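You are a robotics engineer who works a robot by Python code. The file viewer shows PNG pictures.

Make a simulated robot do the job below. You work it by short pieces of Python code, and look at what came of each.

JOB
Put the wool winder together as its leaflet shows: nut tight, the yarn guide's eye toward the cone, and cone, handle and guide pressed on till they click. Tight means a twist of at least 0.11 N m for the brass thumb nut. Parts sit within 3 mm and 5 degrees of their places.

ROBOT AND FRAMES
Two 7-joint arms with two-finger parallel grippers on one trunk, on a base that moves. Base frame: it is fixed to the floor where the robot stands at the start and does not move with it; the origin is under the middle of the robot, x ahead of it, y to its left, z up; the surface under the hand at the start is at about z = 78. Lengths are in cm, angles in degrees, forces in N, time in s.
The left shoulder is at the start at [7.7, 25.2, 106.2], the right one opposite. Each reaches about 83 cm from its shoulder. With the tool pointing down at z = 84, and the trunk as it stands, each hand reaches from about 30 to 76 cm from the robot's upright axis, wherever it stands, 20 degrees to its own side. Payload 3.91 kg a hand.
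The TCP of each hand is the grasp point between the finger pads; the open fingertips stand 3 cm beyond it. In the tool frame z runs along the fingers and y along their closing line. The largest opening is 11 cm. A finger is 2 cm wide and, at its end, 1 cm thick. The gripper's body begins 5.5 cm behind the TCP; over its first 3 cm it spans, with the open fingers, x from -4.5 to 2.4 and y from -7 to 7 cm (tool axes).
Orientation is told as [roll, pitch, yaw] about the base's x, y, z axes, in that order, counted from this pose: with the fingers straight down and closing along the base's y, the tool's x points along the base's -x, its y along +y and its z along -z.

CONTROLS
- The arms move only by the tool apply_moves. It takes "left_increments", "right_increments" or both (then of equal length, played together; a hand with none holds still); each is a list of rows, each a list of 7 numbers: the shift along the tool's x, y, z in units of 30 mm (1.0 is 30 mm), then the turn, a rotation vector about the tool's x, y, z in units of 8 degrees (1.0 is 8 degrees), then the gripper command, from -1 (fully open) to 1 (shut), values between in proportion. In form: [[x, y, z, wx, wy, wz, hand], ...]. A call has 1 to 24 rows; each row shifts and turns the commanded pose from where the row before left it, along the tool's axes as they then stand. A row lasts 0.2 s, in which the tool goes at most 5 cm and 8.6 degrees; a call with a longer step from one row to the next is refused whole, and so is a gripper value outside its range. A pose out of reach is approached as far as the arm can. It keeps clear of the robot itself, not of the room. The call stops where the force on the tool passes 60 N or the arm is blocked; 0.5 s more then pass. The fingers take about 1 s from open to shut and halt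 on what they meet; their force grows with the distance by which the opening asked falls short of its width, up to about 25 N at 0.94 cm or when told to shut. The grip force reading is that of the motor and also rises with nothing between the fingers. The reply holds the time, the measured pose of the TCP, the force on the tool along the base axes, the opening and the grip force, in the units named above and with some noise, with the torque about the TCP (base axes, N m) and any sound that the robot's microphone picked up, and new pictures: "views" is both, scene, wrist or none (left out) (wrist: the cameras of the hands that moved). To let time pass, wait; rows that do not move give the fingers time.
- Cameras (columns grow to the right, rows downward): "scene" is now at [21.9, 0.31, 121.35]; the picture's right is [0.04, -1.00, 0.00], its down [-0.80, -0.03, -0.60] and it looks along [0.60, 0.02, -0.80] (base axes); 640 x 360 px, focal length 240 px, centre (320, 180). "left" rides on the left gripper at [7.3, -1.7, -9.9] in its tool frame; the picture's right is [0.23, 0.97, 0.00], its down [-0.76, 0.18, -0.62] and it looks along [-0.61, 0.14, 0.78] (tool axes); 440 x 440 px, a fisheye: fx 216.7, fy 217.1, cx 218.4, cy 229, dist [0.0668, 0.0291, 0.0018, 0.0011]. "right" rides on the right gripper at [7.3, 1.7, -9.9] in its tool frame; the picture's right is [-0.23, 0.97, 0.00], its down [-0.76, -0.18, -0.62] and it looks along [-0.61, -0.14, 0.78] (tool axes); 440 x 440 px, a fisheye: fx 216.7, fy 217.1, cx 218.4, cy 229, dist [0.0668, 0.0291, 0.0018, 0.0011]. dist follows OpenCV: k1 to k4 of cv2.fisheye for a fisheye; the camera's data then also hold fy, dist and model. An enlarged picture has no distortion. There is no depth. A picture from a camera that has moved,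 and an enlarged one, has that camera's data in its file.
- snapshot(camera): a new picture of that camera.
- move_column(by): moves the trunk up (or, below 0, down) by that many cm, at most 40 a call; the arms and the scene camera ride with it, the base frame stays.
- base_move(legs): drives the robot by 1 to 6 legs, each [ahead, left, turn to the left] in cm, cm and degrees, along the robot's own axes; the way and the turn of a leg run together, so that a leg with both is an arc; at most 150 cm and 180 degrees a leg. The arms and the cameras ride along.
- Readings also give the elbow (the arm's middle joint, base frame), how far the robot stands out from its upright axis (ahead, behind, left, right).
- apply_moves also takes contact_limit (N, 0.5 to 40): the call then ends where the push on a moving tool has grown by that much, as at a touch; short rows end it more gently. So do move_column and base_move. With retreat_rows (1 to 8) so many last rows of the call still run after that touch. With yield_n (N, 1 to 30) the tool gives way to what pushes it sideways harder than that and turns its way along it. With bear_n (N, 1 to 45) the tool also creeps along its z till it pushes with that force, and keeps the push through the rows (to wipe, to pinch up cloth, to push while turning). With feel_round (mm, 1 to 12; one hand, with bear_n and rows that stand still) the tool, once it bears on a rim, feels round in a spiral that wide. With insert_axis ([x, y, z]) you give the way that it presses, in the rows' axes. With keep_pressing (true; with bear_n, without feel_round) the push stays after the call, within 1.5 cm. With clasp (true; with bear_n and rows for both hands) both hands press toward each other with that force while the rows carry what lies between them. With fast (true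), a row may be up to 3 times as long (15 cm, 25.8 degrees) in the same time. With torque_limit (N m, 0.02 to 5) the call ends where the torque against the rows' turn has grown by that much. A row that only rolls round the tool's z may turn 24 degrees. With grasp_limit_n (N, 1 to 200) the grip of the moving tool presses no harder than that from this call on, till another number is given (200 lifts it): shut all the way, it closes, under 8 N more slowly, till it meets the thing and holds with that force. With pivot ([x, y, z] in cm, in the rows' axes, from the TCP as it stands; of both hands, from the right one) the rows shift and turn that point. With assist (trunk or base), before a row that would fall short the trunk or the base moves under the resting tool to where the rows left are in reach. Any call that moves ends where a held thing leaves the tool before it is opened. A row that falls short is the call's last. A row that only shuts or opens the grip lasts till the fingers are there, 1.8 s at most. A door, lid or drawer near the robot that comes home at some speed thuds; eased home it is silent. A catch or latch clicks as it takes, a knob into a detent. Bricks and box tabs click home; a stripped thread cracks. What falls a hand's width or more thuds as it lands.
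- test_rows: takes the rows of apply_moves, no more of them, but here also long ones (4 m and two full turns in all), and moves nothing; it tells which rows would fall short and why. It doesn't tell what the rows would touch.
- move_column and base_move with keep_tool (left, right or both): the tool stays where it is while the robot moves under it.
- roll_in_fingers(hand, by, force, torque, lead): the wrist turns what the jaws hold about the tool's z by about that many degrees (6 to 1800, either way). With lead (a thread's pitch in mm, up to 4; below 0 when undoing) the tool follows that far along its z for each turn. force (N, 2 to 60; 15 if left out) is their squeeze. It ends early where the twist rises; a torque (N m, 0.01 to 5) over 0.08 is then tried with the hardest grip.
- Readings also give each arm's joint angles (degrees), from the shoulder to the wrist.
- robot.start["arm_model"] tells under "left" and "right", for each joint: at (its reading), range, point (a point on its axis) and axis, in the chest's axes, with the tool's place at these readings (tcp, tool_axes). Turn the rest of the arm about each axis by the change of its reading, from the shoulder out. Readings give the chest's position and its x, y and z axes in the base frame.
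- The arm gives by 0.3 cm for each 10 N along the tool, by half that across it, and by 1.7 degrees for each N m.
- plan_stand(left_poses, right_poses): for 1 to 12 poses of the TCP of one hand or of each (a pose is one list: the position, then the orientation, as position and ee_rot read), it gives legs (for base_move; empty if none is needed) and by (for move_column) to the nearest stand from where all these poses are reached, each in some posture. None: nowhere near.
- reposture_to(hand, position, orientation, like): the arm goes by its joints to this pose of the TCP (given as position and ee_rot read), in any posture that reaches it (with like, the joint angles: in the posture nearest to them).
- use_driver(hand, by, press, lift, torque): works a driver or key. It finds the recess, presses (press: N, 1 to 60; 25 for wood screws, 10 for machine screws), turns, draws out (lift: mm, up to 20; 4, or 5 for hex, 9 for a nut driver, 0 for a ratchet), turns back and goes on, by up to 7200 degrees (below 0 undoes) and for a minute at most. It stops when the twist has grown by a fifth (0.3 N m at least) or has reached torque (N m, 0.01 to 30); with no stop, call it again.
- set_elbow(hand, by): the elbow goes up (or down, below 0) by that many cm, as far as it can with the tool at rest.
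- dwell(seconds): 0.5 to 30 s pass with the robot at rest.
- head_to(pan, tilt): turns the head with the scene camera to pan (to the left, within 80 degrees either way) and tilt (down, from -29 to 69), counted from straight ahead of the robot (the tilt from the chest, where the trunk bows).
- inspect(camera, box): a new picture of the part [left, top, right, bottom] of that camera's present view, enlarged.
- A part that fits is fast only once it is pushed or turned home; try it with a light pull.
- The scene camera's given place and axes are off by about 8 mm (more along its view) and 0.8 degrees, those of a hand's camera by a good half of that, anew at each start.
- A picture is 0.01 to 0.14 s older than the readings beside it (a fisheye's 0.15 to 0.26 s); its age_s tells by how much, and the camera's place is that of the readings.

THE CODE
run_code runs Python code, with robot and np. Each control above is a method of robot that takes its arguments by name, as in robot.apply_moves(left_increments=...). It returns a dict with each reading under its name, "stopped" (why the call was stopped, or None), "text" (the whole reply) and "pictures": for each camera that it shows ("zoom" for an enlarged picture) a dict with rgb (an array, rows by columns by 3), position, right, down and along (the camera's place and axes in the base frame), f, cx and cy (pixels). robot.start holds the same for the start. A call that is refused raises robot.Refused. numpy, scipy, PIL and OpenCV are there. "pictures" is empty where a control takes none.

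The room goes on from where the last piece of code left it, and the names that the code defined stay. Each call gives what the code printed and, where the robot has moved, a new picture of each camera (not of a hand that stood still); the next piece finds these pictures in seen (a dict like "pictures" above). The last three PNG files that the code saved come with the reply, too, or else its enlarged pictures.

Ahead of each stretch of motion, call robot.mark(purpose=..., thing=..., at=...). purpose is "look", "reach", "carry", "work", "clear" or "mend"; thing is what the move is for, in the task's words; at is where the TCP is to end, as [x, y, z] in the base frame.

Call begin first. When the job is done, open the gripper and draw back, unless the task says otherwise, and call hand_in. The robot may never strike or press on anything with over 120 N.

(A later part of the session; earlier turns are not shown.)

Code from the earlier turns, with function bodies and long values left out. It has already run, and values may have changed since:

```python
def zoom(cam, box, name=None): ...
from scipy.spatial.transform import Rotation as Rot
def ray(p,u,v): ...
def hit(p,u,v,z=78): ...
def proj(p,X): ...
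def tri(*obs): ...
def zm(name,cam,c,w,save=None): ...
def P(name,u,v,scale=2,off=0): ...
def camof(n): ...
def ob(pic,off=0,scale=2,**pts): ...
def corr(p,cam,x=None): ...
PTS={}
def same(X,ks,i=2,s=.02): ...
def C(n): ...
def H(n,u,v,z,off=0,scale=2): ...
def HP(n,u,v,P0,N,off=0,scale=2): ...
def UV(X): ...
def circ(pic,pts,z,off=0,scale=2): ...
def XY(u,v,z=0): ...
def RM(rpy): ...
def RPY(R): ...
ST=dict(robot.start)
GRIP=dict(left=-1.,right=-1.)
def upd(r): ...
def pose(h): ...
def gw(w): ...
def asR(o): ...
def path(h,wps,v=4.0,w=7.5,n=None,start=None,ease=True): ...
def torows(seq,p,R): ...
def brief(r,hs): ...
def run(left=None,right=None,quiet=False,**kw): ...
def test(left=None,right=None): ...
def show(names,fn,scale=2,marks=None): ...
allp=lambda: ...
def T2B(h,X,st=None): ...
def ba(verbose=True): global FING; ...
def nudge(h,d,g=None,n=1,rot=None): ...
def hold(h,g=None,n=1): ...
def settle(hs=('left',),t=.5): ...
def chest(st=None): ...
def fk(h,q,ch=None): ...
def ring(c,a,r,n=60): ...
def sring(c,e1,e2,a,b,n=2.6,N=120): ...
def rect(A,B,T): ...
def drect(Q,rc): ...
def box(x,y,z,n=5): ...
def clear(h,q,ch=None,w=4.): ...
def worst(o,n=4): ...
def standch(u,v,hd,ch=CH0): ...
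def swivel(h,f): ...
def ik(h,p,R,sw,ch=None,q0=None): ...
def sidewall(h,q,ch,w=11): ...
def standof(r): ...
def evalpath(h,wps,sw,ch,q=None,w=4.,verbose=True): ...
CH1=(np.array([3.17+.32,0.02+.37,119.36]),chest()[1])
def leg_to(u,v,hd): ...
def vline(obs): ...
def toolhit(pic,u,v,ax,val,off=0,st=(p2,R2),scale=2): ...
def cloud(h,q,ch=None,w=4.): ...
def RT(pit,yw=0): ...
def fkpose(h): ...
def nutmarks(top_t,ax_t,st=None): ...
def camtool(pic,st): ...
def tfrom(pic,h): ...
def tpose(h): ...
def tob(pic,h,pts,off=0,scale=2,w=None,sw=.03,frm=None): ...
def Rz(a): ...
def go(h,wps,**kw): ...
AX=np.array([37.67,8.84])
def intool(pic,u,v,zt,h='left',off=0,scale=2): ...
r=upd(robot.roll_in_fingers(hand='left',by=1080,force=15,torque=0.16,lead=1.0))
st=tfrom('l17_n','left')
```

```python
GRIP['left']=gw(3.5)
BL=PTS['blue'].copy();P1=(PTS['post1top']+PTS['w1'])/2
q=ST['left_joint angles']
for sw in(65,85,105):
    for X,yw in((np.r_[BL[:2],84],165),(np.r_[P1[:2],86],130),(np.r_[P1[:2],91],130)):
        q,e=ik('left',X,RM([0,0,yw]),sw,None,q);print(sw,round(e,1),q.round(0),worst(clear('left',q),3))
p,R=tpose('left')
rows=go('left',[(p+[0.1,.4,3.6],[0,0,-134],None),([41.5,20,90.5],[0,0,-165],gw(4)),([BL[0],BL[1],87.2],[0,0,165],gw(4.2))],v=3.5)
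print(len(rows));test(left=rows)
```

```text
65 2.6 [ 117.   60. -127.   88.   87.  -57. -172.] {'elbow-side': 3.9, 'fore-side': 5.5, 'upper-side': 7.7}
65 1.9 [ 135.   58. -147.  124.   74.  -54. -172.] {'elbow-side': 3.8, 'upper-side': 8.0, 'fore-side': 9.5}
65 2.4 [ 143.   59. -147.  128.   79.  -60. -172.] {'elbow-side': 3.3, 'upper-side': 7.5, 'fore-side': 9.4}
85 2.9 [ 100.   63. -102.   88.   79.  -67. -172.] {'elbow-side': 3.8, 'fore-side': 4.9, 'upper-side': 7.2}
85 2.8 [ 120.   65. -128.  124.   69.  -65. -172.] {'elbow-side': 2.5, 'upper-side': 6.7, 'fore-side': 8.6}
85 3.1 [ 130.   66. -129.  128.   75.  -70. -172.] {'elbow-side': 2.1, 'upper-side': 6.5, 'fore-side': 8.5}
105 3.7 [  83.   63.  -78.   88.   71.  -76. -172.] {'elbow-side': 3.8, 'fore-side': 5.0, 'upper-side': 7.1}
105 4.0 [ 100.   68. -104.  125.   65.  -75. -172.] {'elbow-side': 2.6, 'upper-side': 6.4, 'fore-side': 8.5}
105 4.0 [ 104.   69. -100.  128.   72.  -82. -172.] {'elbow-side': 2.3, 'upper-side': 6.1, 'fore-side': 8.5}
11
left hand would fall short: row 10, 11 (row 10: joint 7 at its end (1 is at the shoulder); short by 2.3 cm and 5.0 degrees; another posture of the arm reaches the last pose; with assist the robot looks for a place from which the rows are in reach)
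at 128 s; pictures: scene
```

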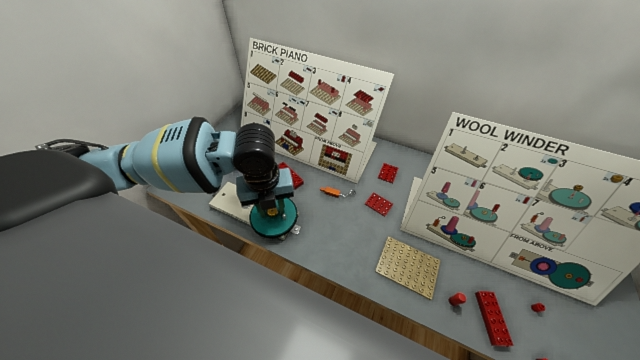

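```python
q=ST['left_joint angles']
for sw in(65,85,105):
    for X,yw in((np.r_[BL[:2],84],-55),(np.r_[P1[:2],86],-15),(np.r_[P1[:2],91],-15)):
        q,e=ik('left',X,RM([0,0,yw]),sw,None,q);print(sw,round(e,1),q.round(0),worst(clear('left',q),3))
rows=go('left',[(p+[0.1,.4,3.6],[0,0,-126],None),([41.5,20,90.5],[0,0,-90],gw(4)),([BL[0],BL[1],87.2],[0,0,-55],gw(4.2))],v=3.5)
print(len(rows));test(left=rows)
```

```text
65 0.0 [ 113.   59. -122.   80.   97.  -61.  -48.] {'elbow-side': 4.2, 'fore-side': 5.3, 'hand-brick': 6.0}
65 0.0 [ 128.   63. -136.  120.   80.  -59.   30.] {'elbow-side': 2.6, 'upper-side': 6.9, 'fore-side': 7.9}
65 0.0 [ 141.   63. -142.  123.   87.  -62.   28.] {'elbow-side': 2.4, 'upper-side': 6.8, 'fore-side': 7.8}
85 0.0 [ 89.  62. -84.  80.  82. -74. -48.] {'elbow-side': 4.4, 'fore-side': 4.7, 'hand-brick': 6.0}
85 0.0 [ 88.  70. -89. 120.  73. -76.  26.] {'elbow-side': 2.4, 'upper-side': 6.0, 'fore-side': 7.0}
85 0.0 [101.  72. -95. 123.  79. -80.  26.] {'elbow-side': 1.8, 'upper-side': 5.7, 'fore-side': 6.8}
105 0.0 [ 66.  57. -49.  80.  68. -87. -51.] {'elbow-side': 4.6, 'fore-side': 5.9, 'hand-brick': 6.0}
105 0.0 [ 50.  63. -42. 120.  64. -93.  19.] {'elbow-side': 2.7, 'upper-side': 7.0, 'fore-side': 8.3}
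105 0.0 [ 57.  65. -42. 123.  71. -97.  21.] {'elbow-side': 2.1, 'upper-side': 6.5, 'fore-side': 7.8}
13
every row is in reach
at 128 s; pictures: scene
```

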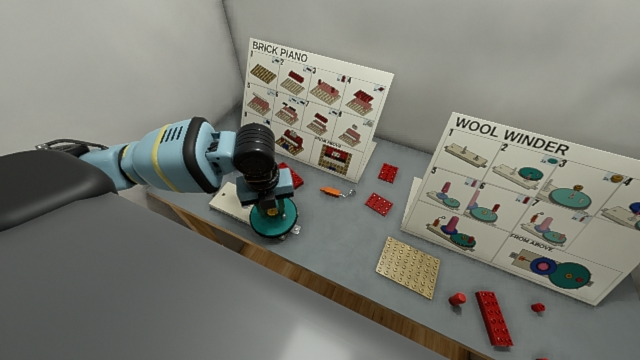

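```python
def simrows(h,rows,start=None):
    p,R=pose(h) if start is None else start;out=[]
    for r_ in rows:
        p=p+R@(np.array(r_[:3])*3);R=R@Rot.from_rotvec(np.array(r_[3:6])*8,degrees=True).as_matrix();out.append((p,R))
    return out
q=ST['left_joint angles'];ev=[]
for p_,R_ in simrows('left',rows):
    q,e=ik('left',p_,R_,88,None,q);ev.append(UV(fk('left',q)['P'][3])[1])
print(np.round(ev,1))
if max(ev)<31.8:
    robot.mark(purpose='reach',thing='blue spindle',at=[float(BL[0]),float(BL[1]),84.0])
    r=run(left=rows);settle();fkpose('left')
    zm('l18_b','left',(215,175),130);zm('l18_w','left',(200,60),120);st=tfrom('l18_b','left');print(st[0],RPY(st[1]))
    show(['l18_b','l18_w'],'a.png',2,marks=[PTS['blue'],PTS['post1top'],PTS['sq'],PTS['c1']])
```

```text
[27.9 28.3 28.8 29.3 29.8 30.1 30.4 30.4 30.4 30.3 30.  29.8 29.6]
t=131.3 stopped=None
 left p[45.37, 31.91, 87.2] o[-0.1, -0.1, -54.6] F[-0.3, 0.3, 0.2] T[-0.02, 0.0, 0.0] w4.13 gf0.0
   q[66.2, 57.7, -44.5, 83.1, 67.4, -92.1, -50.5] el[14.39, 31.47, 106.25]
 left joints allow a turn about the tool's z of: [120.0, -240.0]
t=131.8 stopped=None
 left p[45.36, 31.89, 87.2] o[-0.1, 0.0, -54.7] F[0.0, 0.5, -0.3] T[0.01, 0.0, -0.01] w4.13 gf0.0
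   q[66.2, 57.7, -44.5, 83.3, 67.3, -92.1, -50.4] el[14.81, 31.89, 106.19]
fk err [ 0.05 -0.    0.05] swivel 108.4 uv [50.73 22.38 87.2 ] {'elbow-side': 4.2, 'fore-side': 5.8, 'hand-brick': 7.6, 'upper-side': 8.2, 'hand-side': 8.5, 'wrist-side': 13.7}
[45.34 31.95 87.3 ] [ -0.14  -0.05 -54.81]
at 132 s; pictures: scene, left, a.png
```

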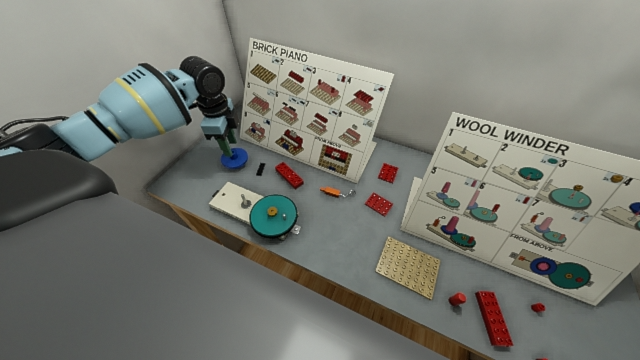

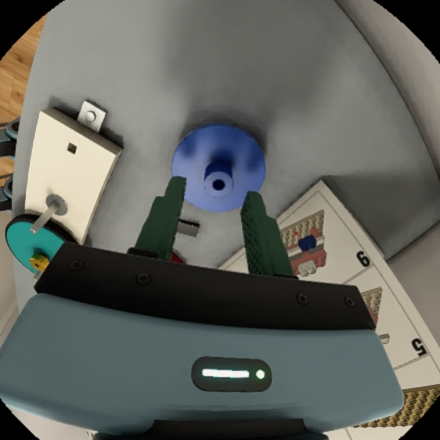

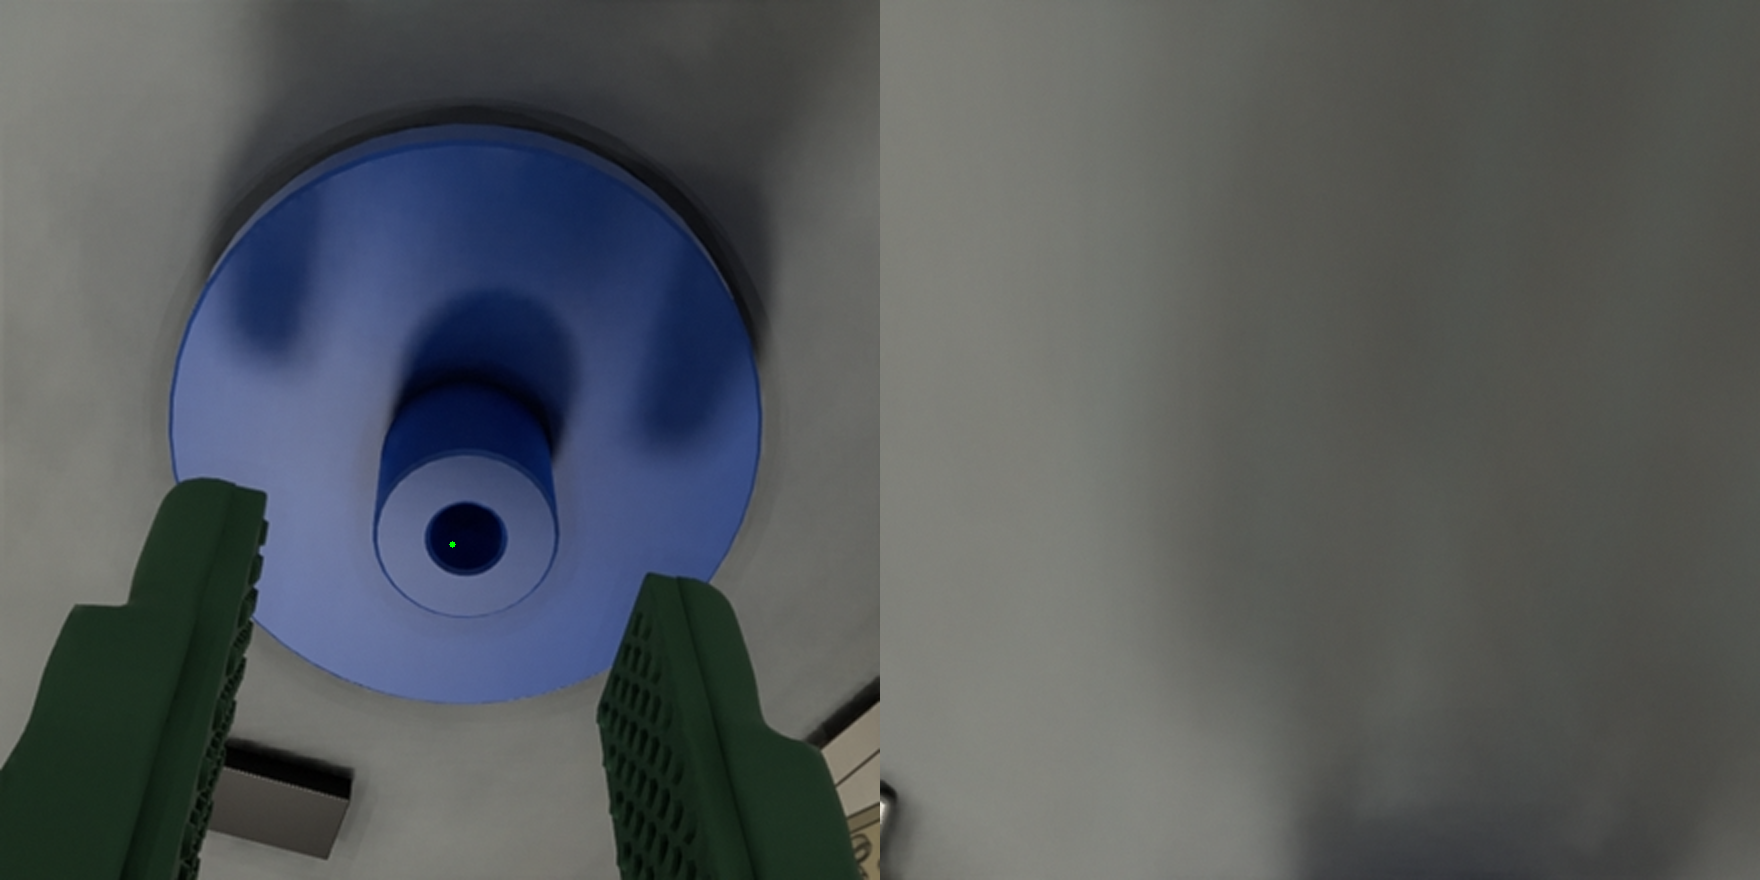

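```python
ob('l18_b',blue=(466,538)); ba(['blue'])
for z in(82.5,82.7,82.9): print(z,H('l18_b',466,538,z),circ('l18_b',[(467,452),(375,538),(467,617),(558,538)],z))
for z in(80.2,80.5,80.8): print(z,circ('l18_b',[(470,140),(170,420),(470,704),(762,420),(250,222),(690,235)],z))
zm('l18_n','left',(42,250),50);zm('l18_s','left',(70,175),110)
show(['l18_n','l18_s'],'a.png',2,marks=[[*AX,83.1],[*AX,81.55],PTS['post1top'],PTS['sq'],PTS['c1'],PTS['c4']])
```

```text
scene [-0.03  0.26  0.04 -0.78  1.17 -0.35] [0.05 0.05 0.05 0.05 0.06 0.02]
left [ 0.21  0.01 -0.4  -0.54  0.12  0.1 ] [0.02 0.04 0.05 0.03 0.03 0.03]
right [-0.    0.11 -0.09  0.18  0.08 -0.01] [0.03 0.04 0.06 0.07 0.06 0.04]
fing [0.97 0.12 2.97] [-0.02 -0.02  0.46  0.    0.03 -0.01  0.  ] res [-0.1  0.   0.2 -0.2 -0.8  1.  -0.9  0.2  0.1 -1.2 -0.9 -0.6  0.9 -0.4  0.2  0.3 -0.  -0.1  0.6 -2.4 -0.4 -0.1  0.1 -0.1 -0.7  0.1  0.7 -0.3 -3.7
  0.5 -2.2  0.7]
rms 0.6492239120042498 bad [('bend', 'l_guide', array([-0.5, -3. ])), ('bend', 'r_guide', array([2. , 2.6]))]
blue [45.49 32.16 82.66] [0.03 0.03 0.07]
82.5 [45.57 32.11 82.5 ] (array([45.57, 32.11]), np.float64(1.148), array([-0.,  0., -0.,  0.]))
82.7 [45.49 32.18 82.7 ] (array([45.5 , 32.18]), np.float64(1.132), array([-0.,  0., -0.,  0.]))
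82.9 [45.41 32.25 82.9 ] (array([45.42, 32.25]), np.float64(1.117), array([-0.,  0., -0.,  0.]))
80.2 (array([45.57, 32.1 ]), np.float64(4.098), array([-0.02, -0.02,  0.01, -0.  ,  0.03,  0.01]))
80.5 (array([45.47, 32.19]), np.float64(4.028), array([-0.02, -0.02,  0.01, -0.  ,  0.03,  0.01]))
80.8 (array([45.37, 32.28]), np.float64(3.957), array([-0.02, -0.02,  0.01, -0.  ,  0.03,  0.01]))
at 132 s; pictures: a.png
```

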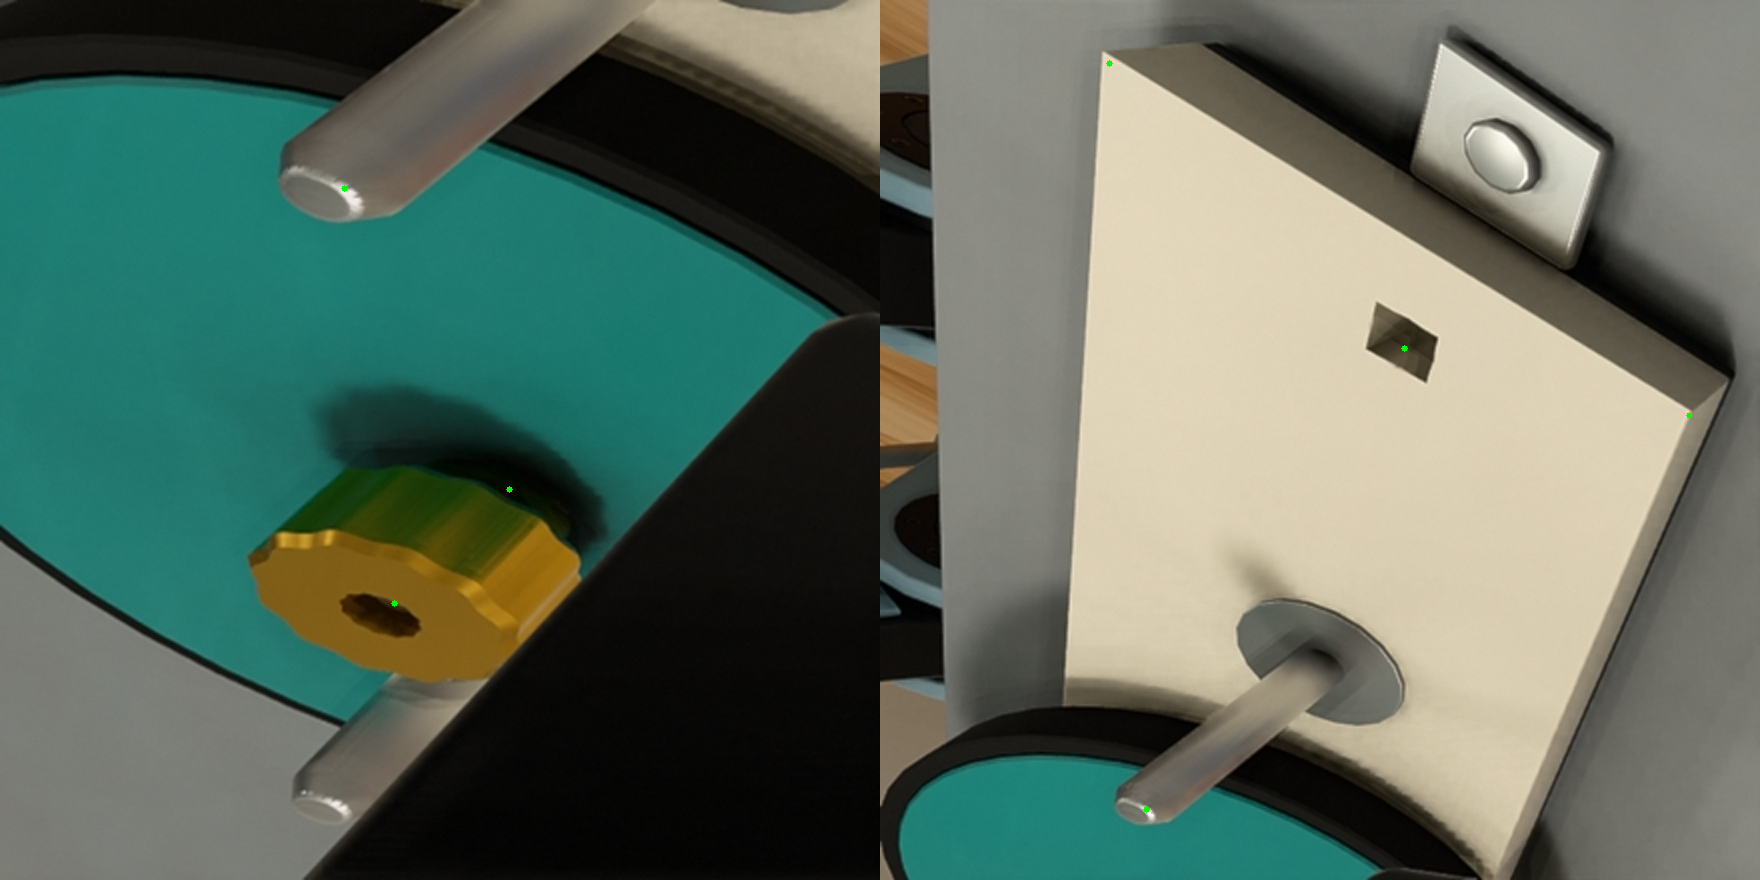

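```python
ob('l18_s',880,post1top=(1135,809),sq=(1402,342),c4=(1103,52),c1=(1693,412),w1=(1321,662))
ba(['post1top','w1','sq','blue'])
st=tfrom('l18_b','left');Bc=H('l18_b',466,538,82.7)
d=np.r_[Bc[:2]-st[0][:2],83.85-87.25];print(d)
rows=nudge('left',d*[.8,.8,.55],gw(3.8),n=2)+nudge('left',d*[.2,.2,.45],gw(3.2),n=2)+hold('left',gw(3.1))+hold('left',1.0)
r=run(left=rows)
zm('l19_b','left',(215,195),130);G_bl=tfrom('l19_b','left');print(G_bl[0],RPY(G_bl[1]))
show(['l19_b'],'a.png',2,marks=[PTS['blue']])
```

```text
scene [ 0.02  0.26  0.01 -0.79  1.08 -0.35] [0.05 0.05 0.05 0.05 0.05 0.02]
left [ 0.21  0.01 -0.4  -0.53  0.18  0.07] [0.02 0.04 0.05 0.03 0.03 0.03]
right [-0.02  0.1  -0.06  0.17  0.14 -0.02] [0.03 0.04 0.06 0.07 0.06 0.04]
fing [0.97 0.12 2.97] [-0.01 -0.01  0.49  0.    0.03 -0.01 -0.  ] res [-0.1  0.   0.2 -0.3 -0.7  1.1 -0.9  0.2  0.2 -1.1 -0.5 -0.5  1.1 -0.4 -0.4  0.1 -0.4 -0.2  0.3 -2.6 -0.7 -0.2 -0.4 -0.2 -0.9 -0.   0.1 -0.4 -3.2
  0.6 -2.1  0.8]
rms 0.709849523822165 bad [('post1top', 'l5_w', array([2.4, 0.8])), ('bend', 'l_guide', array([-0.8, -3.4])), ('bend', 'r_guide', array([2.4, 2.3]))]
blue [45.46 32.19 82.7 ] [0.03 0.03 0.07]
post1top [36.02 17.1  84.67] [0.02 0.03 0.06]
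sq [34.59 24.32 80.2 ] [0.02 0.03 0.06]
w1 [36.01 17.12 80.31] [0.02 0.03 0.07]
[ 0.16  0.23 -3.4 ]
t=133.7 stopped=None
 left p[45.48, 32.18, 83.76] o[-0.1, 0.0, -54.9] F[-0.7, -0.8, -0.1] T[-0.02, -0.01, -0.01] w2.23 gf25.2
   q[64.0, 56.0, -45.3, 79.8, 65.7, -88.2, -52.1] el[14.66, 31.02, 104.97]
 left joints allow a turn about the tool's z of: [120.0, -300.0]
[45.37 32.17 83.79] [ -0.08  -0.08 -54.82]
at 134 s; pictures: scene, left, a.png
```

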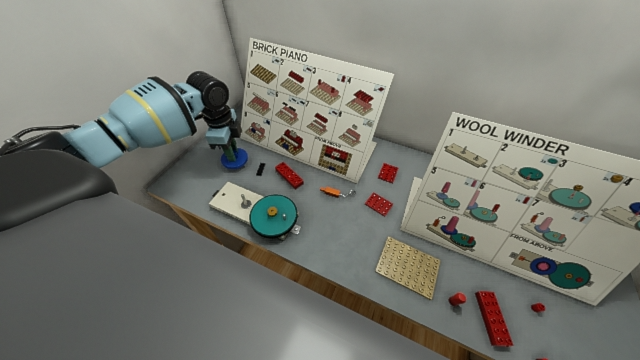

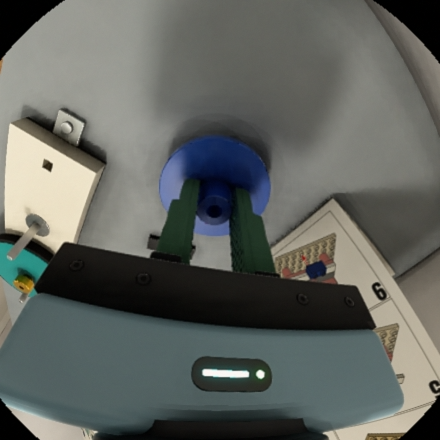

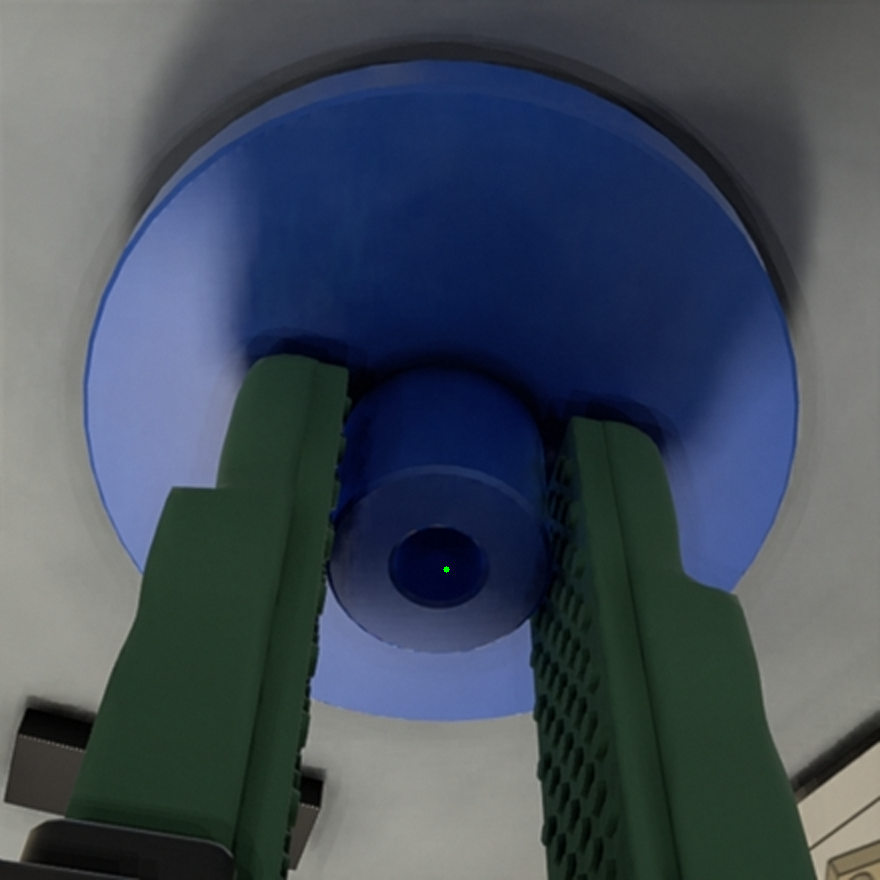

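```python
hub_t=intool('l19_b',439,566,83.78-82.7);print(hub_t)
P1=(PTS['post1top']+PTS['w1'])/2
Rb=RM([0,0,-20]);tg=np.array([P1[0],P1[1],91.1])-Rb@[hub_t[0],hub_t[1],0]
robot.mark(purpose='carry',thing='blue spindle',at=[float(tg[0]),float(tg[1]),86.1])
p,R=pose('left')
rows=path('left',[(p+[-.4,-.6,3.5],None,None),([41.5,26,91.3],[0,0,-40],None),(tg,Rb,None)],v=2.8)
r=run(left=rows);settle();fkpose('left')
zm('l20_b','left',(215,185),150);zm('l20_w','left',(280,120),130);st=tfrom('l20_b','left');print(st[0],RPY(st[1]),tg)
show(['l20_b','l20_w'],'a.png',2,marks=[PTS[k] for k in('post1top','w1','sq','c1','c4')]+[st[0]+st[1]@hub_t])
show([zm('s20','scene',(248,190),90)],'b.png',2,marks=[PTS['post1top'],st[0]+st[1]@hub_t])
```

```text
[-0.01  0.    1.08]
t=136.2 stopped=None
 left p[36.17, 16.96, 91.08] o[0.0, -0.3, -20.1] F[0.1, -1.1, -0.8] T[-0.02, -0.01, 0.0] w2.23 gf24.9
   q[55.3, 64.8, -40.8, 123.8, 70.3, -97.8, 16.2] el[9.57, 32.93, 106.59]
 left joints allow a turn about the tool's z of: [190.0, -160.0]
t=136.7 stopped=None
 left p[36.18, 16.94, 91.04] o[0.0, -0.3, -20.1] F[-0.4, -0.6, -0.7] T[0.02, 0.01, 0.02] w2.23 gf25.0
   q[55.3, 64.8, -40.8, 123.7, 70.2, -97.8, 16.2] el[9.57, 32.93, 106.59]
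fk err [-0.13  0.08 -0.  ] swivel 105.8 uv [38.8   9.52 91.04] {'elbow-side': 2.1, 'upper-side': 6.6, 'fore-side': 7.9, 'hand-brick': 21.0, 'hand-side': 24.5, 'wrist-side': 26.0}
[36.04 17.02 91.09] [  0.19  -0.42 -20.11] [36.01 17.11 91.1 ]
at 137 s; pictures: scene, left, a.png, b.png
```

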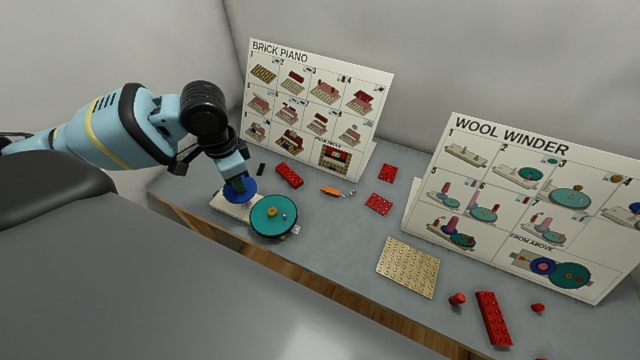

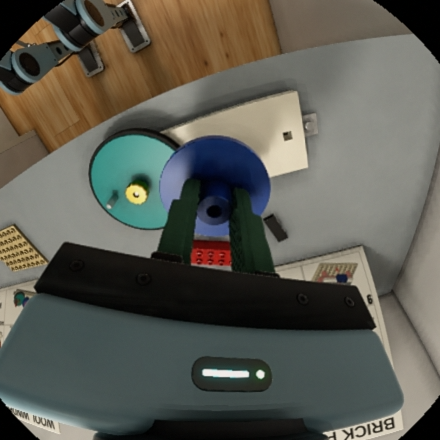

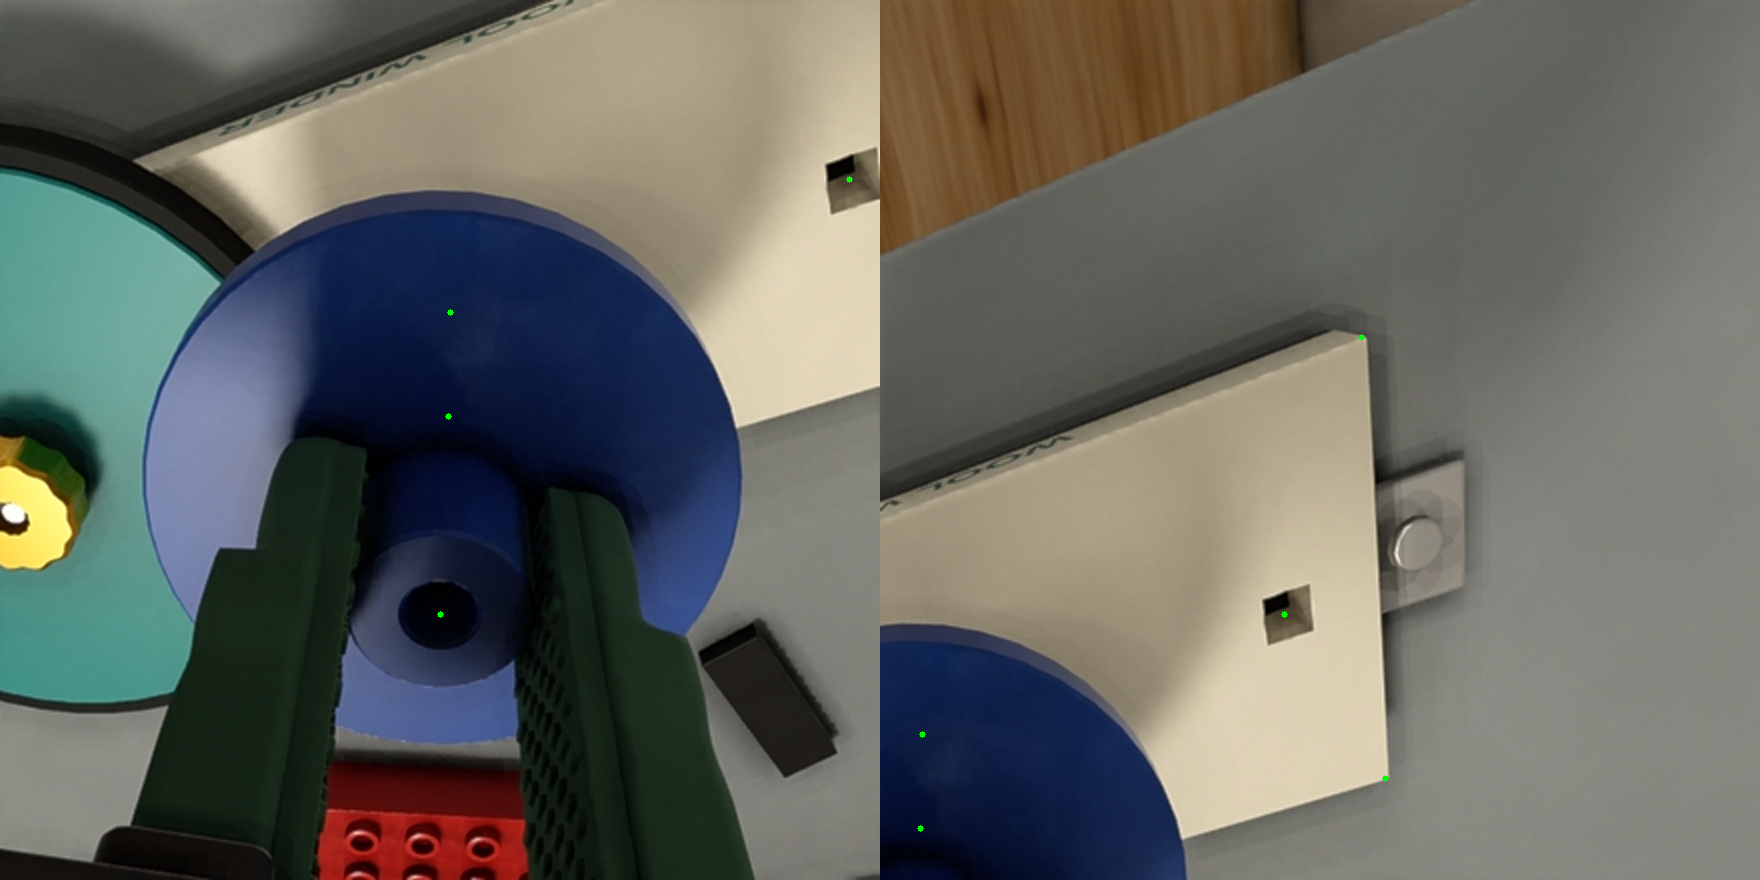

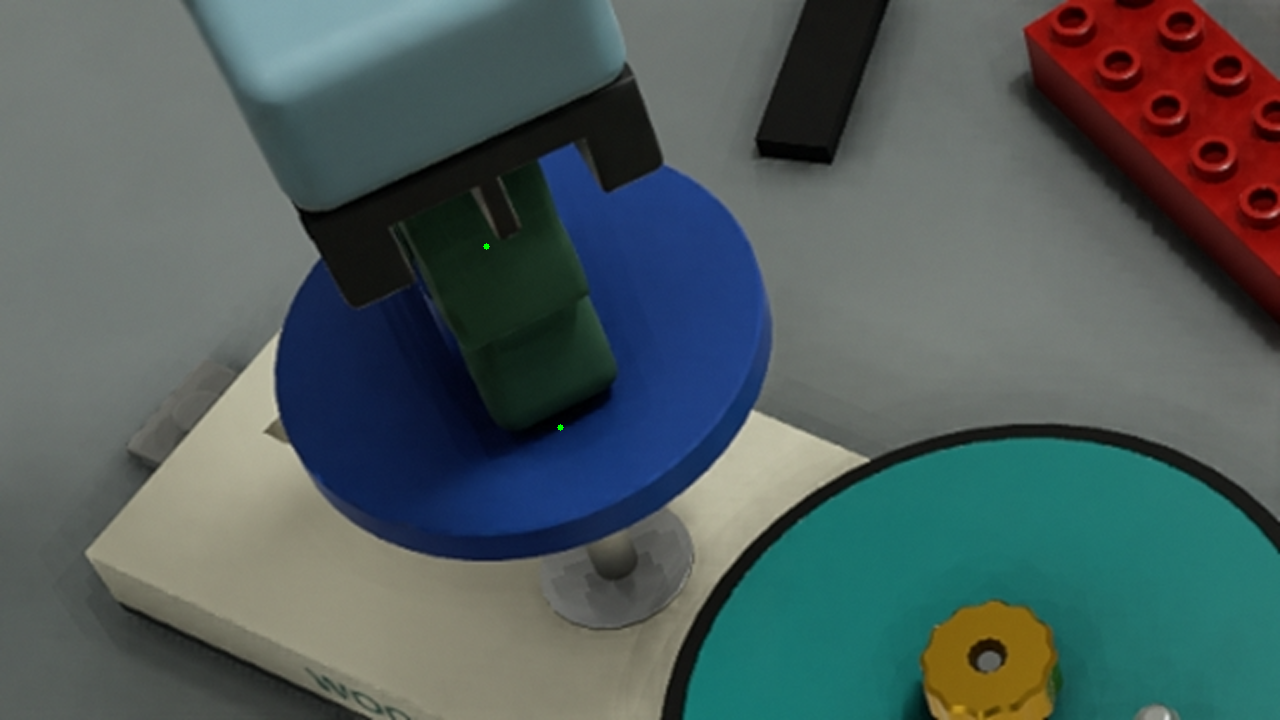

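```python
def locshift(obs):
    # mean xy difference between where landmarks are seen and where the map has them
    D=[H(pic,u,v,PTS[k][2],off)-PTS[k] for pic,k,u,v,off in obs];print(np.array(D));return np.mean(D,0)
sh=locshift([('l20_w','sq',1288,614,880),('l20_w','c1',1389,779,880),('l20_w','c4',1366,339,880),('l20_b','post2top',13,513,0)])
bot=st[0]+st[1]@[hub_t[0],hub_t[1],5.78];d=P1+sh-bot;print(bot,d)
rows=nudge('left',[d[0],d[1],-.3],n=1,rot=[-.1,.3,0])+nudge('left',[0,0,-5.0],n=10)
r=run(left=rows,contact_limit=6)
zm('l21_b','left',(215,185),150);st=tfrom('l21_b','left');print(st[0],RPY(st[1]))
show(['l21_b'],'a.png',2,marks=[PTS['post1top'],st[0]+st[1]@hub_t])
```

```text
[[ 0.02  0.07  0.  ]
 [ 0.04  0.1   0.  ]
 [ 0.04  0.09  0.  ]
 [ 0.06 -0.    0.  ]]
[36.09 17.03 85.31] [-0.04  0.15 -2.81]
t=139.7 stopped=stopped in row 11 (left hand): the force on the tool changed by as much as was asked; the commanded pose now lies on the row's line, as far along as the tool got
 left p[36.08, 17.14, 85.99] o[-0.3, 0.2, -20.2] F[0.1, -1.8, 0.9] T[-0.02, -0.09, 0.01] w2.23 gf25.0
   q[50.9, 63.2, -43.6, 119.7, 64.8, -92.3, 13.9] el[9.21, 32.14, 105.08]
 left joints allow a turn about the tool's z of: [190.0, -170.0]
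 stopped in row 11 (left hand): the force on the tool changed by as much as was asked; the commanded pose now lies on the row's line, as far along as the tool got
[36.01 17.22 85.96] [ -0.18   0.28 -20.16]
at 140 s; pictures: scene, left, a.png
```

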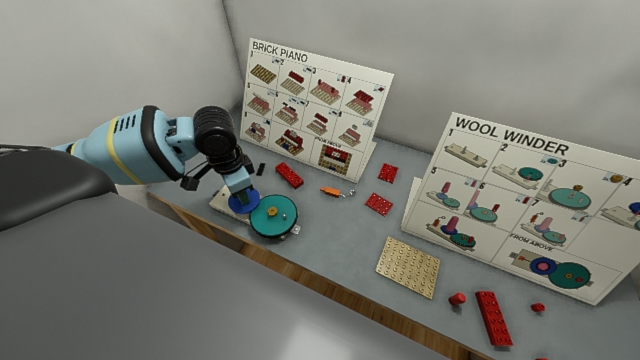

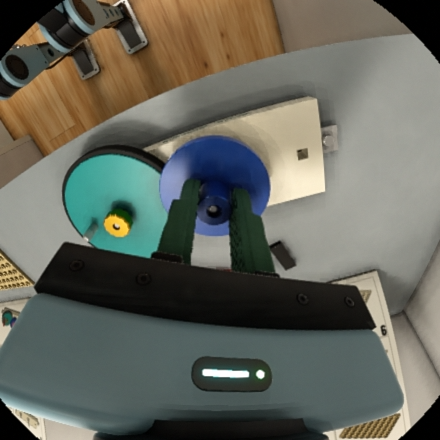

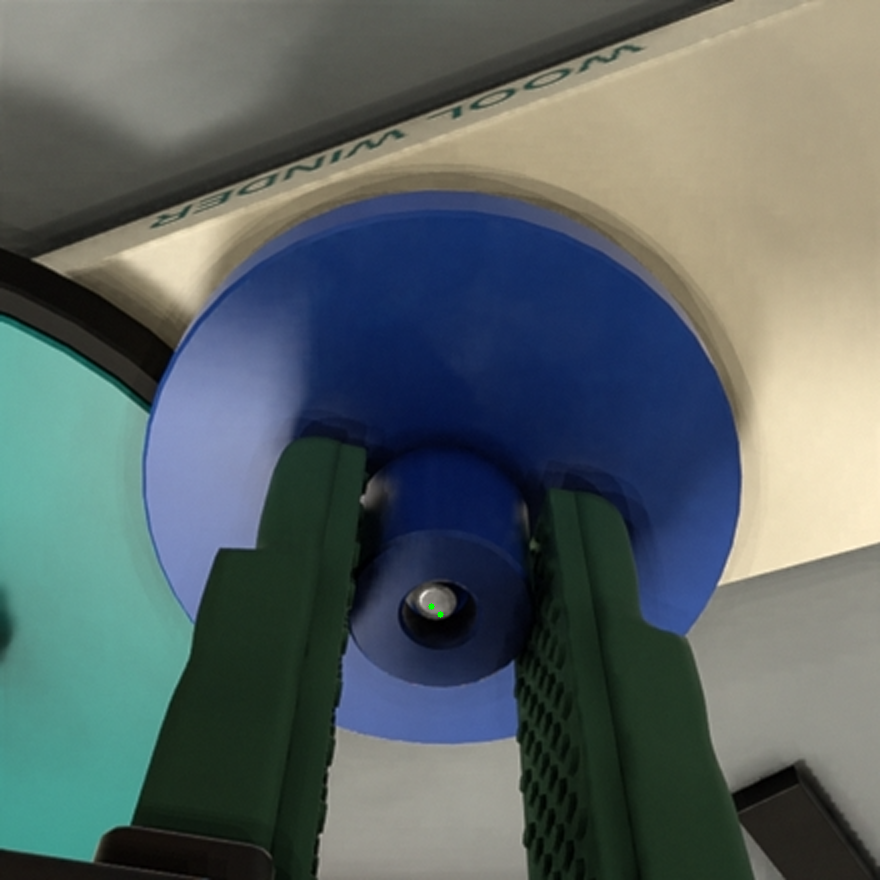

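```python
SA=(23.5,-21.5,-21);chA=standch(*SA,ch=CH1);print(sidewall('right',ST['right_joint angles'],chA))
WP=[(72,-22,109,0,0),(74.6,-22.6,95,-3,0),(75.6,-25,91,-3.5,0),(76,-30,90.4,-4,0),(76,-36,90.4,-4,0),(76,-40.57,90.2,-4,0),(76.2,-40.57,85.7,-4.5,0)]
for sw in(55,68):
    print(sw);Q=evalpath('left',WP,sw,chA,w=5.2)
qE,e=ik('left',XY(72,-22,109),RT(0),62,chA,Q[0]);fE=fk('left',qE);print(qE,UV(fE['tcp']),RPY(fE['R']))
q0,e=ik('left',np.array([36.1,17.1,93]),RM([0,0,-15]),104,None,ST['left_joint angles'])
for t in np.linspace(0,1,7):
    q=q0+(qE-q0)*t;f=fk('left',q);print(UV(f['tcp']),RPY(f['R']).round(0),worst(clear('left',q),2))
```

```text
(3.6, 11.6)
55
(72, -22, 109) 0.0 [ 154.   31. -128.  109.  121.  -69.   81.] {'hand-brick': 3.7, 'fore-wall': 4.2, 'hand-wall': 4.4, 'wrist-wall': 5.2}
(74.6, -22.6, 95) 0.0 [ 137.   29. -131.  107.  102.  -58.   88.] {'fore-wall': 1.7, 'hand-wall': 2.1, 'hand-brick': 2.6, 'hand-winder': 2.8}
(75.6, -25, 91) 0.0 [ 130.   24. -131.  101.   99.  -56.   89.] {'fore-wall': 0.8, 'hand-wall': 1.1, 'hand-winder': 1.6, 'wrist-wall': 2.4}
(76, -30, 90.4) 0.0 [ 127.   17. -128.   92.  101.  -57.   89.] {'fore-wall': 0.6, 'hand-wall': 0.8, 'hand-winder': 1.7, 'wrist-wall': 2.1}
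(76, -36, 90.4) 0.0 [ 124.    8. -126.   80.  106.  -59.   86.] {'hand-wall': 0.8, 'fore-wall': 0.9, 'hand-winder': 1.7, 'wrist-wall': 2.1}
(76, -40.57, 90.2) 0.0 [ 121.    0. -125.   69.  109.  -61.   83.] {'hand-wall': 0.8, 'fore-wall': 1.4, 'hand-winder': 1.8, 'wrist-wall': 2.1}
(76.2, -40.57, 85.7) 0.0 [ 116.   -2. -127.   66.  107.  -58.   83.] {'hand-wall': 0.6, 'fore-wall': 1.4, 'wrist-wall': 2.0, 'fore-winder': 3.2}
68
(72, -22, 109) 0.0 [ 143.   37. -114.  109.  113.  -79.   86.] {'fore-wall': 3.5, 'hand-brick': 3.7, 'hand-wall': 4.4, 'wrist-wall': 5.3}
(74.6, -22.6, 95) 0.0 [ 127.   35. -118.  107.   94.  -68.   90.] {'fore-wall': 1.3, 'hand-wall': 2.1, 'hand-brick': 2.6, 'hand-winder': 2.8}
(75.6, -25, 91) 0.0 [ 121.   30. -118.  101.   91.  -66.   90.] {'fore-wall': 0.5, 'hand-wall': 1.1, 'hand-winder': 1.6, 'wrist-wall': 2.4}
(76, -30, 90.4) 0.0 [ 119.   22. -116.   92.   92.  -66.   90.] {'fore-wall': 0.3, 'hand-wall': 0.8, 'hand-winder': 1.7, 'wrist-wall': 2.1}
(76, -36, 90.4) 0.0 [ 117.   12. -115.   80.   95.  -68.   88.] {'fore-wall': 0.6, 'hand-wall': 0.8, 'hand-winder': 1.7, 'wrist-wall': 2.1}
(76, -40.57, 90.2) 0.0 [ 115.    4. -114.   69.   98.  -69.   85.] {'hand-wall': 0.8, 'fore-wall': 1.0, 'hand-winder': 1.8, 'wrist-wall': 2.1}
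(76.2, -40.57, 85.7) 0.0 [ 110.    2. -116.   66.   95.  -65.   85.] {'hand-wall': 0.6, 'fore-wall': 1.1, 'wrist-wall': 2.0, 'fore-winder': 3.1}
[ 148.49   34.52 -120.44  109.03  116.77  -74.61   83.66] [ 45.33  -7.57 109.09] [-0.   -0.03 32.47]
[38.75  9.69 93.  ] [ -0.  -0. -15.] {'elbow-side': 1.8, 'upper-side': 6.3}
[40.64  3.78 94.73] [ -7.  -2. -11.] {'elbow-side': 3.6, 'upper-side': 7.4}
[41.84 -1.31 97.16] [-10.  -1.  -7.] {'elbow-side': 5.8, 'upper-side': 8.9}
[42.54 -5.15 99.86] [-11.   2.  -1.] {'elbow-side': 8.4, 'upper-side': 10.6}
[ 43.12  -7.49 102.61] [-8.  4.  7.] {'elbow-side': 10.8, 'upper-side': 12.4}
[ 43.99  -8.28 105.55] [-4.  4. 18.] {'elbow-side': 12.5, 'upper-side': 14.5}
[ 45.33  -7.57 109.09] [-0. -0. 32.] {'elbow-side': 14.4, 'upper-side': 16.7}
at 140 s; pictures: none, as the robot has not moved
```

```python
WP=[(75.2,-25,91,-4.5,0),(75.8,-30,90.4,-5.5,0),(75.9,-40.57,90.2,-5.5,0),(76.15,-40.57,86,-5.5,0)]
for SA in((22.5,-21,-17),(22.5,-22,-19),(23,-22,-15)):
    chA=standch(*SA,ch=CH1);print(SA,sidewall('right',ST['right_joint angles'],chA))
    for sw in(58,68):
        Q=evalpath('left',WP,sw,chA,w=5.2)
```

```text
(22.5, -21, -17) (4.4, 10.8)
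(75.2, -25, 91) 0.0 [ 126.   20. -126.   95.   98.  -59.   86.] {'hand-winder': 1.2, 'hand-wall': 1.6, 'fore-wall': 1.9, 'wrist-wall': 3.0}
(75.8, -30, 90.4) 0.0 [ 123.   12. -124.   85.  100.  -60.   86.] {'hand-wall': 1.1, 'hand-winder': 1.4, 'fore-wall': 1.8, 'wrist-wall': 2.6}
(75.9, -40.57, 90.2) 0.0 [ 118.   -6. -122.   60.  107.  -65.   79.] {'hand-wall': 1.0, 'hand-winder': 1.6, 'wrist-wall': 2.5, 'fore-wall': 2.8}
(76.15, -40.57, 86) 0.0 [ 113.   -8. -124.   56.  106.  -62.   77.] {'hand-wall': 0.8, 'fore-winder': 1.9, 'wrist-wall': 2.2, 'fore-wall': 2.8}
(75.2, -25, 91) 0.0 [ 120.   23. -116.   95.   91.  -66.   87.] {'hand-winder': 1.2, 'hand-wall': 1.6, 'fore-wall': 1.8, 'wrist-wall': 3.0}
(75.8, -30, 90.4) 0.0 [ 117.   15. -115.   85.   92.  -67.   87.] {'hand-wall': 1.1, 'hand-winder': 1.4, 'fore-wall': 1.6, 'wrist-wall': 2.6}
(75.9, -40.57, 90.2) 0.0 [ 113.   -4. -114.   60.   98.  -70.   80.] {'hand-wall': 1.0, 'hand-winder': 1.6, 'wrist-wall': 2.5, 'fore-wall': 2.6}
(76.15, -40.57, 86) 0.0 [ 109.   -6. -116.   56.   97.  -67.   79.] {'hand-wall': 0.8, 'fore-winder': 1.8, 'wrist-wall': 2.2, 'fore-wall': 2.6}
(22.5, -22, -19) (3.2, 11.4)
(75.2, -25, 91) 0.0 [ 127.   24. -127.   98.   97.  -58.   88.] {'hand-winder': 1.2, 'hand-wall': 1.6, 'fore-wall': 1.7, 'wrist-wall': 3.0}
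(75.8, -30, 90.4) 0.0 [ 124.   16. -125.   90.   98.  -59.   88.] {'hand-wall': 1.1, 'hand-winder': 1.4, 'fore-wall': 1.5, 'wrist-wall': 2.6}
(75.9, -40.57, 90.2) 0.0 [ 119.   -1. -122.   66.  106.  -63.   82.] {'hand-wall': 1.0, 'hand-winder': 1.6, 'fore-wall': 2.3, 'wrist-wall': 2.5}
(76.15, -40.57, 86) 0.0 [ 114.   -3. -124.   62.  104.  -61.   81.] {'hand-wall': 0.8, 'fore-wall': 2.2, 'wrist-wall': 2.2, 'fore-winder': 2.5}
(75.2, -25, 91) 0.0 [ 120.   28. -117.   98.   90.  -66.   89.] {'hand-winder': 1.2, 'fore-wall': 1.6, 'hand-wall': 1.6, 'wrist-wall': 3.0}
(75.8, -30, 90.4) 0.0 [ 118.   20. -116.   90.   91.  -66.   89.] {'hand-wall': 1.1, 'fore-wall': 1.3, 'hand-winder': 1.4, 'wrist-wall': 2.6}
(75.9, -40.57, 90.2) 0.0 [ 114.    1. -114.   66.   97.  -69.   83.] {'hand-wall': 1.0, 'hand-winder': 1.6, 'fore-wall': 2.0, 'wrist-wall': 2.5}
(76.15, -40.57, 86) 0.0 [ 110.   -0. -116.   62.   95.  -66.   82.] {'hand-wall': 0.8, 'fore-wall': 2.0, 'wrist-wall': 2.2, 'fore-winder': 2.3}
(23, -22, -15) (3.6, 10.1)
(75.2, -25, 91) 0.0 [ 126.   19. -126.   95.   98.  -59.   86.] {'hand-winder': 1.2, 'hand-wall': 1.6, 'fore-wall': 2.0, 'wrist-wall': 3.0}
(75.8, -30, 90.4) 0.0 [ 123.   11. -124.   86.  100.  -60.   85.] {'hand-wall': 1.1, 'hand-winder': 1.4, 'fore-wall': 1.9, 'wrist-wall': 2.6}
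(75.9, -40.57, 90.2) 0.0 [ 118.   -7. -122.   61.  107.  -64.   79.] {'hand-wall': 1.0, 'hand-winder': 1.6, 'wrist-wall': 2.5, 'fore-wall': 2.8}
(76.15, -40.57, 86) 0.0 [ 113.   -9. -124.   57.  106.  -62.   77.] {'hand-wall': 0.8, 'fore-winder': 1.9, 'wrist-wall': 2.2, 'fore-wall': 2.8}
(75.2, -25, 91) 0.0 [ 120.   22. -116.   95.   91.  -66.   86.] {'hand-winder': 1.2, 'hand-wall': 1.6, 'fore-wall': 1.9, 'wrist-wall': 3.0}
(75.8, -30, 90.4) 0.0 [ 117.   14. -115.   86.   92.  -67.   86.] {'hand-wall': 1.1, 'hand-winder': 1.4, 'fore-wall': 1.7, 'wrist-wall': 2.6}
(75.9, -40.57, 90.2) 0.0 [ 114.   -5. -114.   61.   98.  -69.   80.] {'hand-wall': 1.0, 'hand-winder': 1.6, 'wrist-wall': 2.5, 'fore-wall': 2.6}
(76.15, -40.57, 86) 0.0 [ 109.   -7. -116.   57.   97.  -66.   78.] {'hand-wall': 0.8, 'fore-winder': 1.8, 'wrist-wall': 2.2, 'fore-wall': 2.6}
at 140 s; pictures: none, as the robot has not moved
```

```python
SA=(22.5,-21.5,-18.5);chA=standch(*SA,ch=CH1)
qE,e=ik('left',XY(71.5,-22.2,109),RT(0),62,chA,qE);fE=fk('left',qE)
robot.mark(purpose='clear',thing='blue spindle',at=[36.3,16.0,93.0])
p,R=pose('left')
rows=hold('left',gw(3.8))+path('left',[(p+[0,0,3],None,gw(4.6)),(p+[.6,-1.2,7],[0,0,-15],gw(5.4))],start=(p,R,gw(3.8)),v=3,ease=False)
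r=run(left=rows,quiet=True)
zm('l22_b','left',(215,150),170);show(['l22_b'],'a.png')
robot.mark(purpose='reach',thing='cone',at=[float(x) for x in XY(76.2,-40.57,86)])
r=upd(robot.reposture_to(hand='left',position=[float(x) for x in fE['tcp']],orientation=[float(x) for x in RPY(fE['R'])],like=[float(x) for x in qE]));brief(r,['left']);fkpose('left')
ok=abs(ST['left_position'][2]-109)<1 and not r['stopped']
if ok:
    r=upd(robot.base_move(legs=[leg_to(*SA)]));brief(r,['left'])
    x,y,th=ST['robot x, y, heading'];print(UV([x,y,0]),th-11.3);fkpose('left')
```

```text
t=145.1 stopped=None
 left p[47.54, -0.32, 109.07] o[0.1, 0.0, 30.2] F[0.3, -0.2, 0.8] T[-0.02, 0.0, 0.02] w5.4 gf0.0
   q[143.6, 32.1, -114.5, 104.9, 114.8, -78.1, 83.0] el[27.45, 22.42, 132.98]
fk err [ 0.   -0.06 -0.08] swivel 65.5 uv [ 46.56  -9.63 109.07] {'elbow-side': 16.0, 'upper-side': 17.9, 'hand-winder': 21.4, 'hand-brick': 22.6, 'fore-side': 24.3, 'hand-strut': 25.7}
t=147.4 stopped=None
 left p[74.58, -8.23, 109.09] o[0.0, 0.0, 10.9] F[0.4, 0.9, -0.2] T[-0.01, -0.01, 0.01] w5.4 gf0.2
   q[143.6, 32.2, -114.4, 105.1, 114.8, -78.2, 83.0] el[62.56, 19.53, 133.36]
[ 22.69 -21.76   0.  ] -19.200000000000003
fk err [-0.17 -0.08  0.07] swivel 65.6 uv [ 71.52 -22.68 109.09] {'fore-wall': 4.5, 'hand-brick': 4.5, 'hand-wall': 5.0, 'hand-winder': 5.9, 'wrist-wall': 5.9, 'elbow-wall': 8.0}
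at 147 s; pictures: scene, right, left, a.png
```

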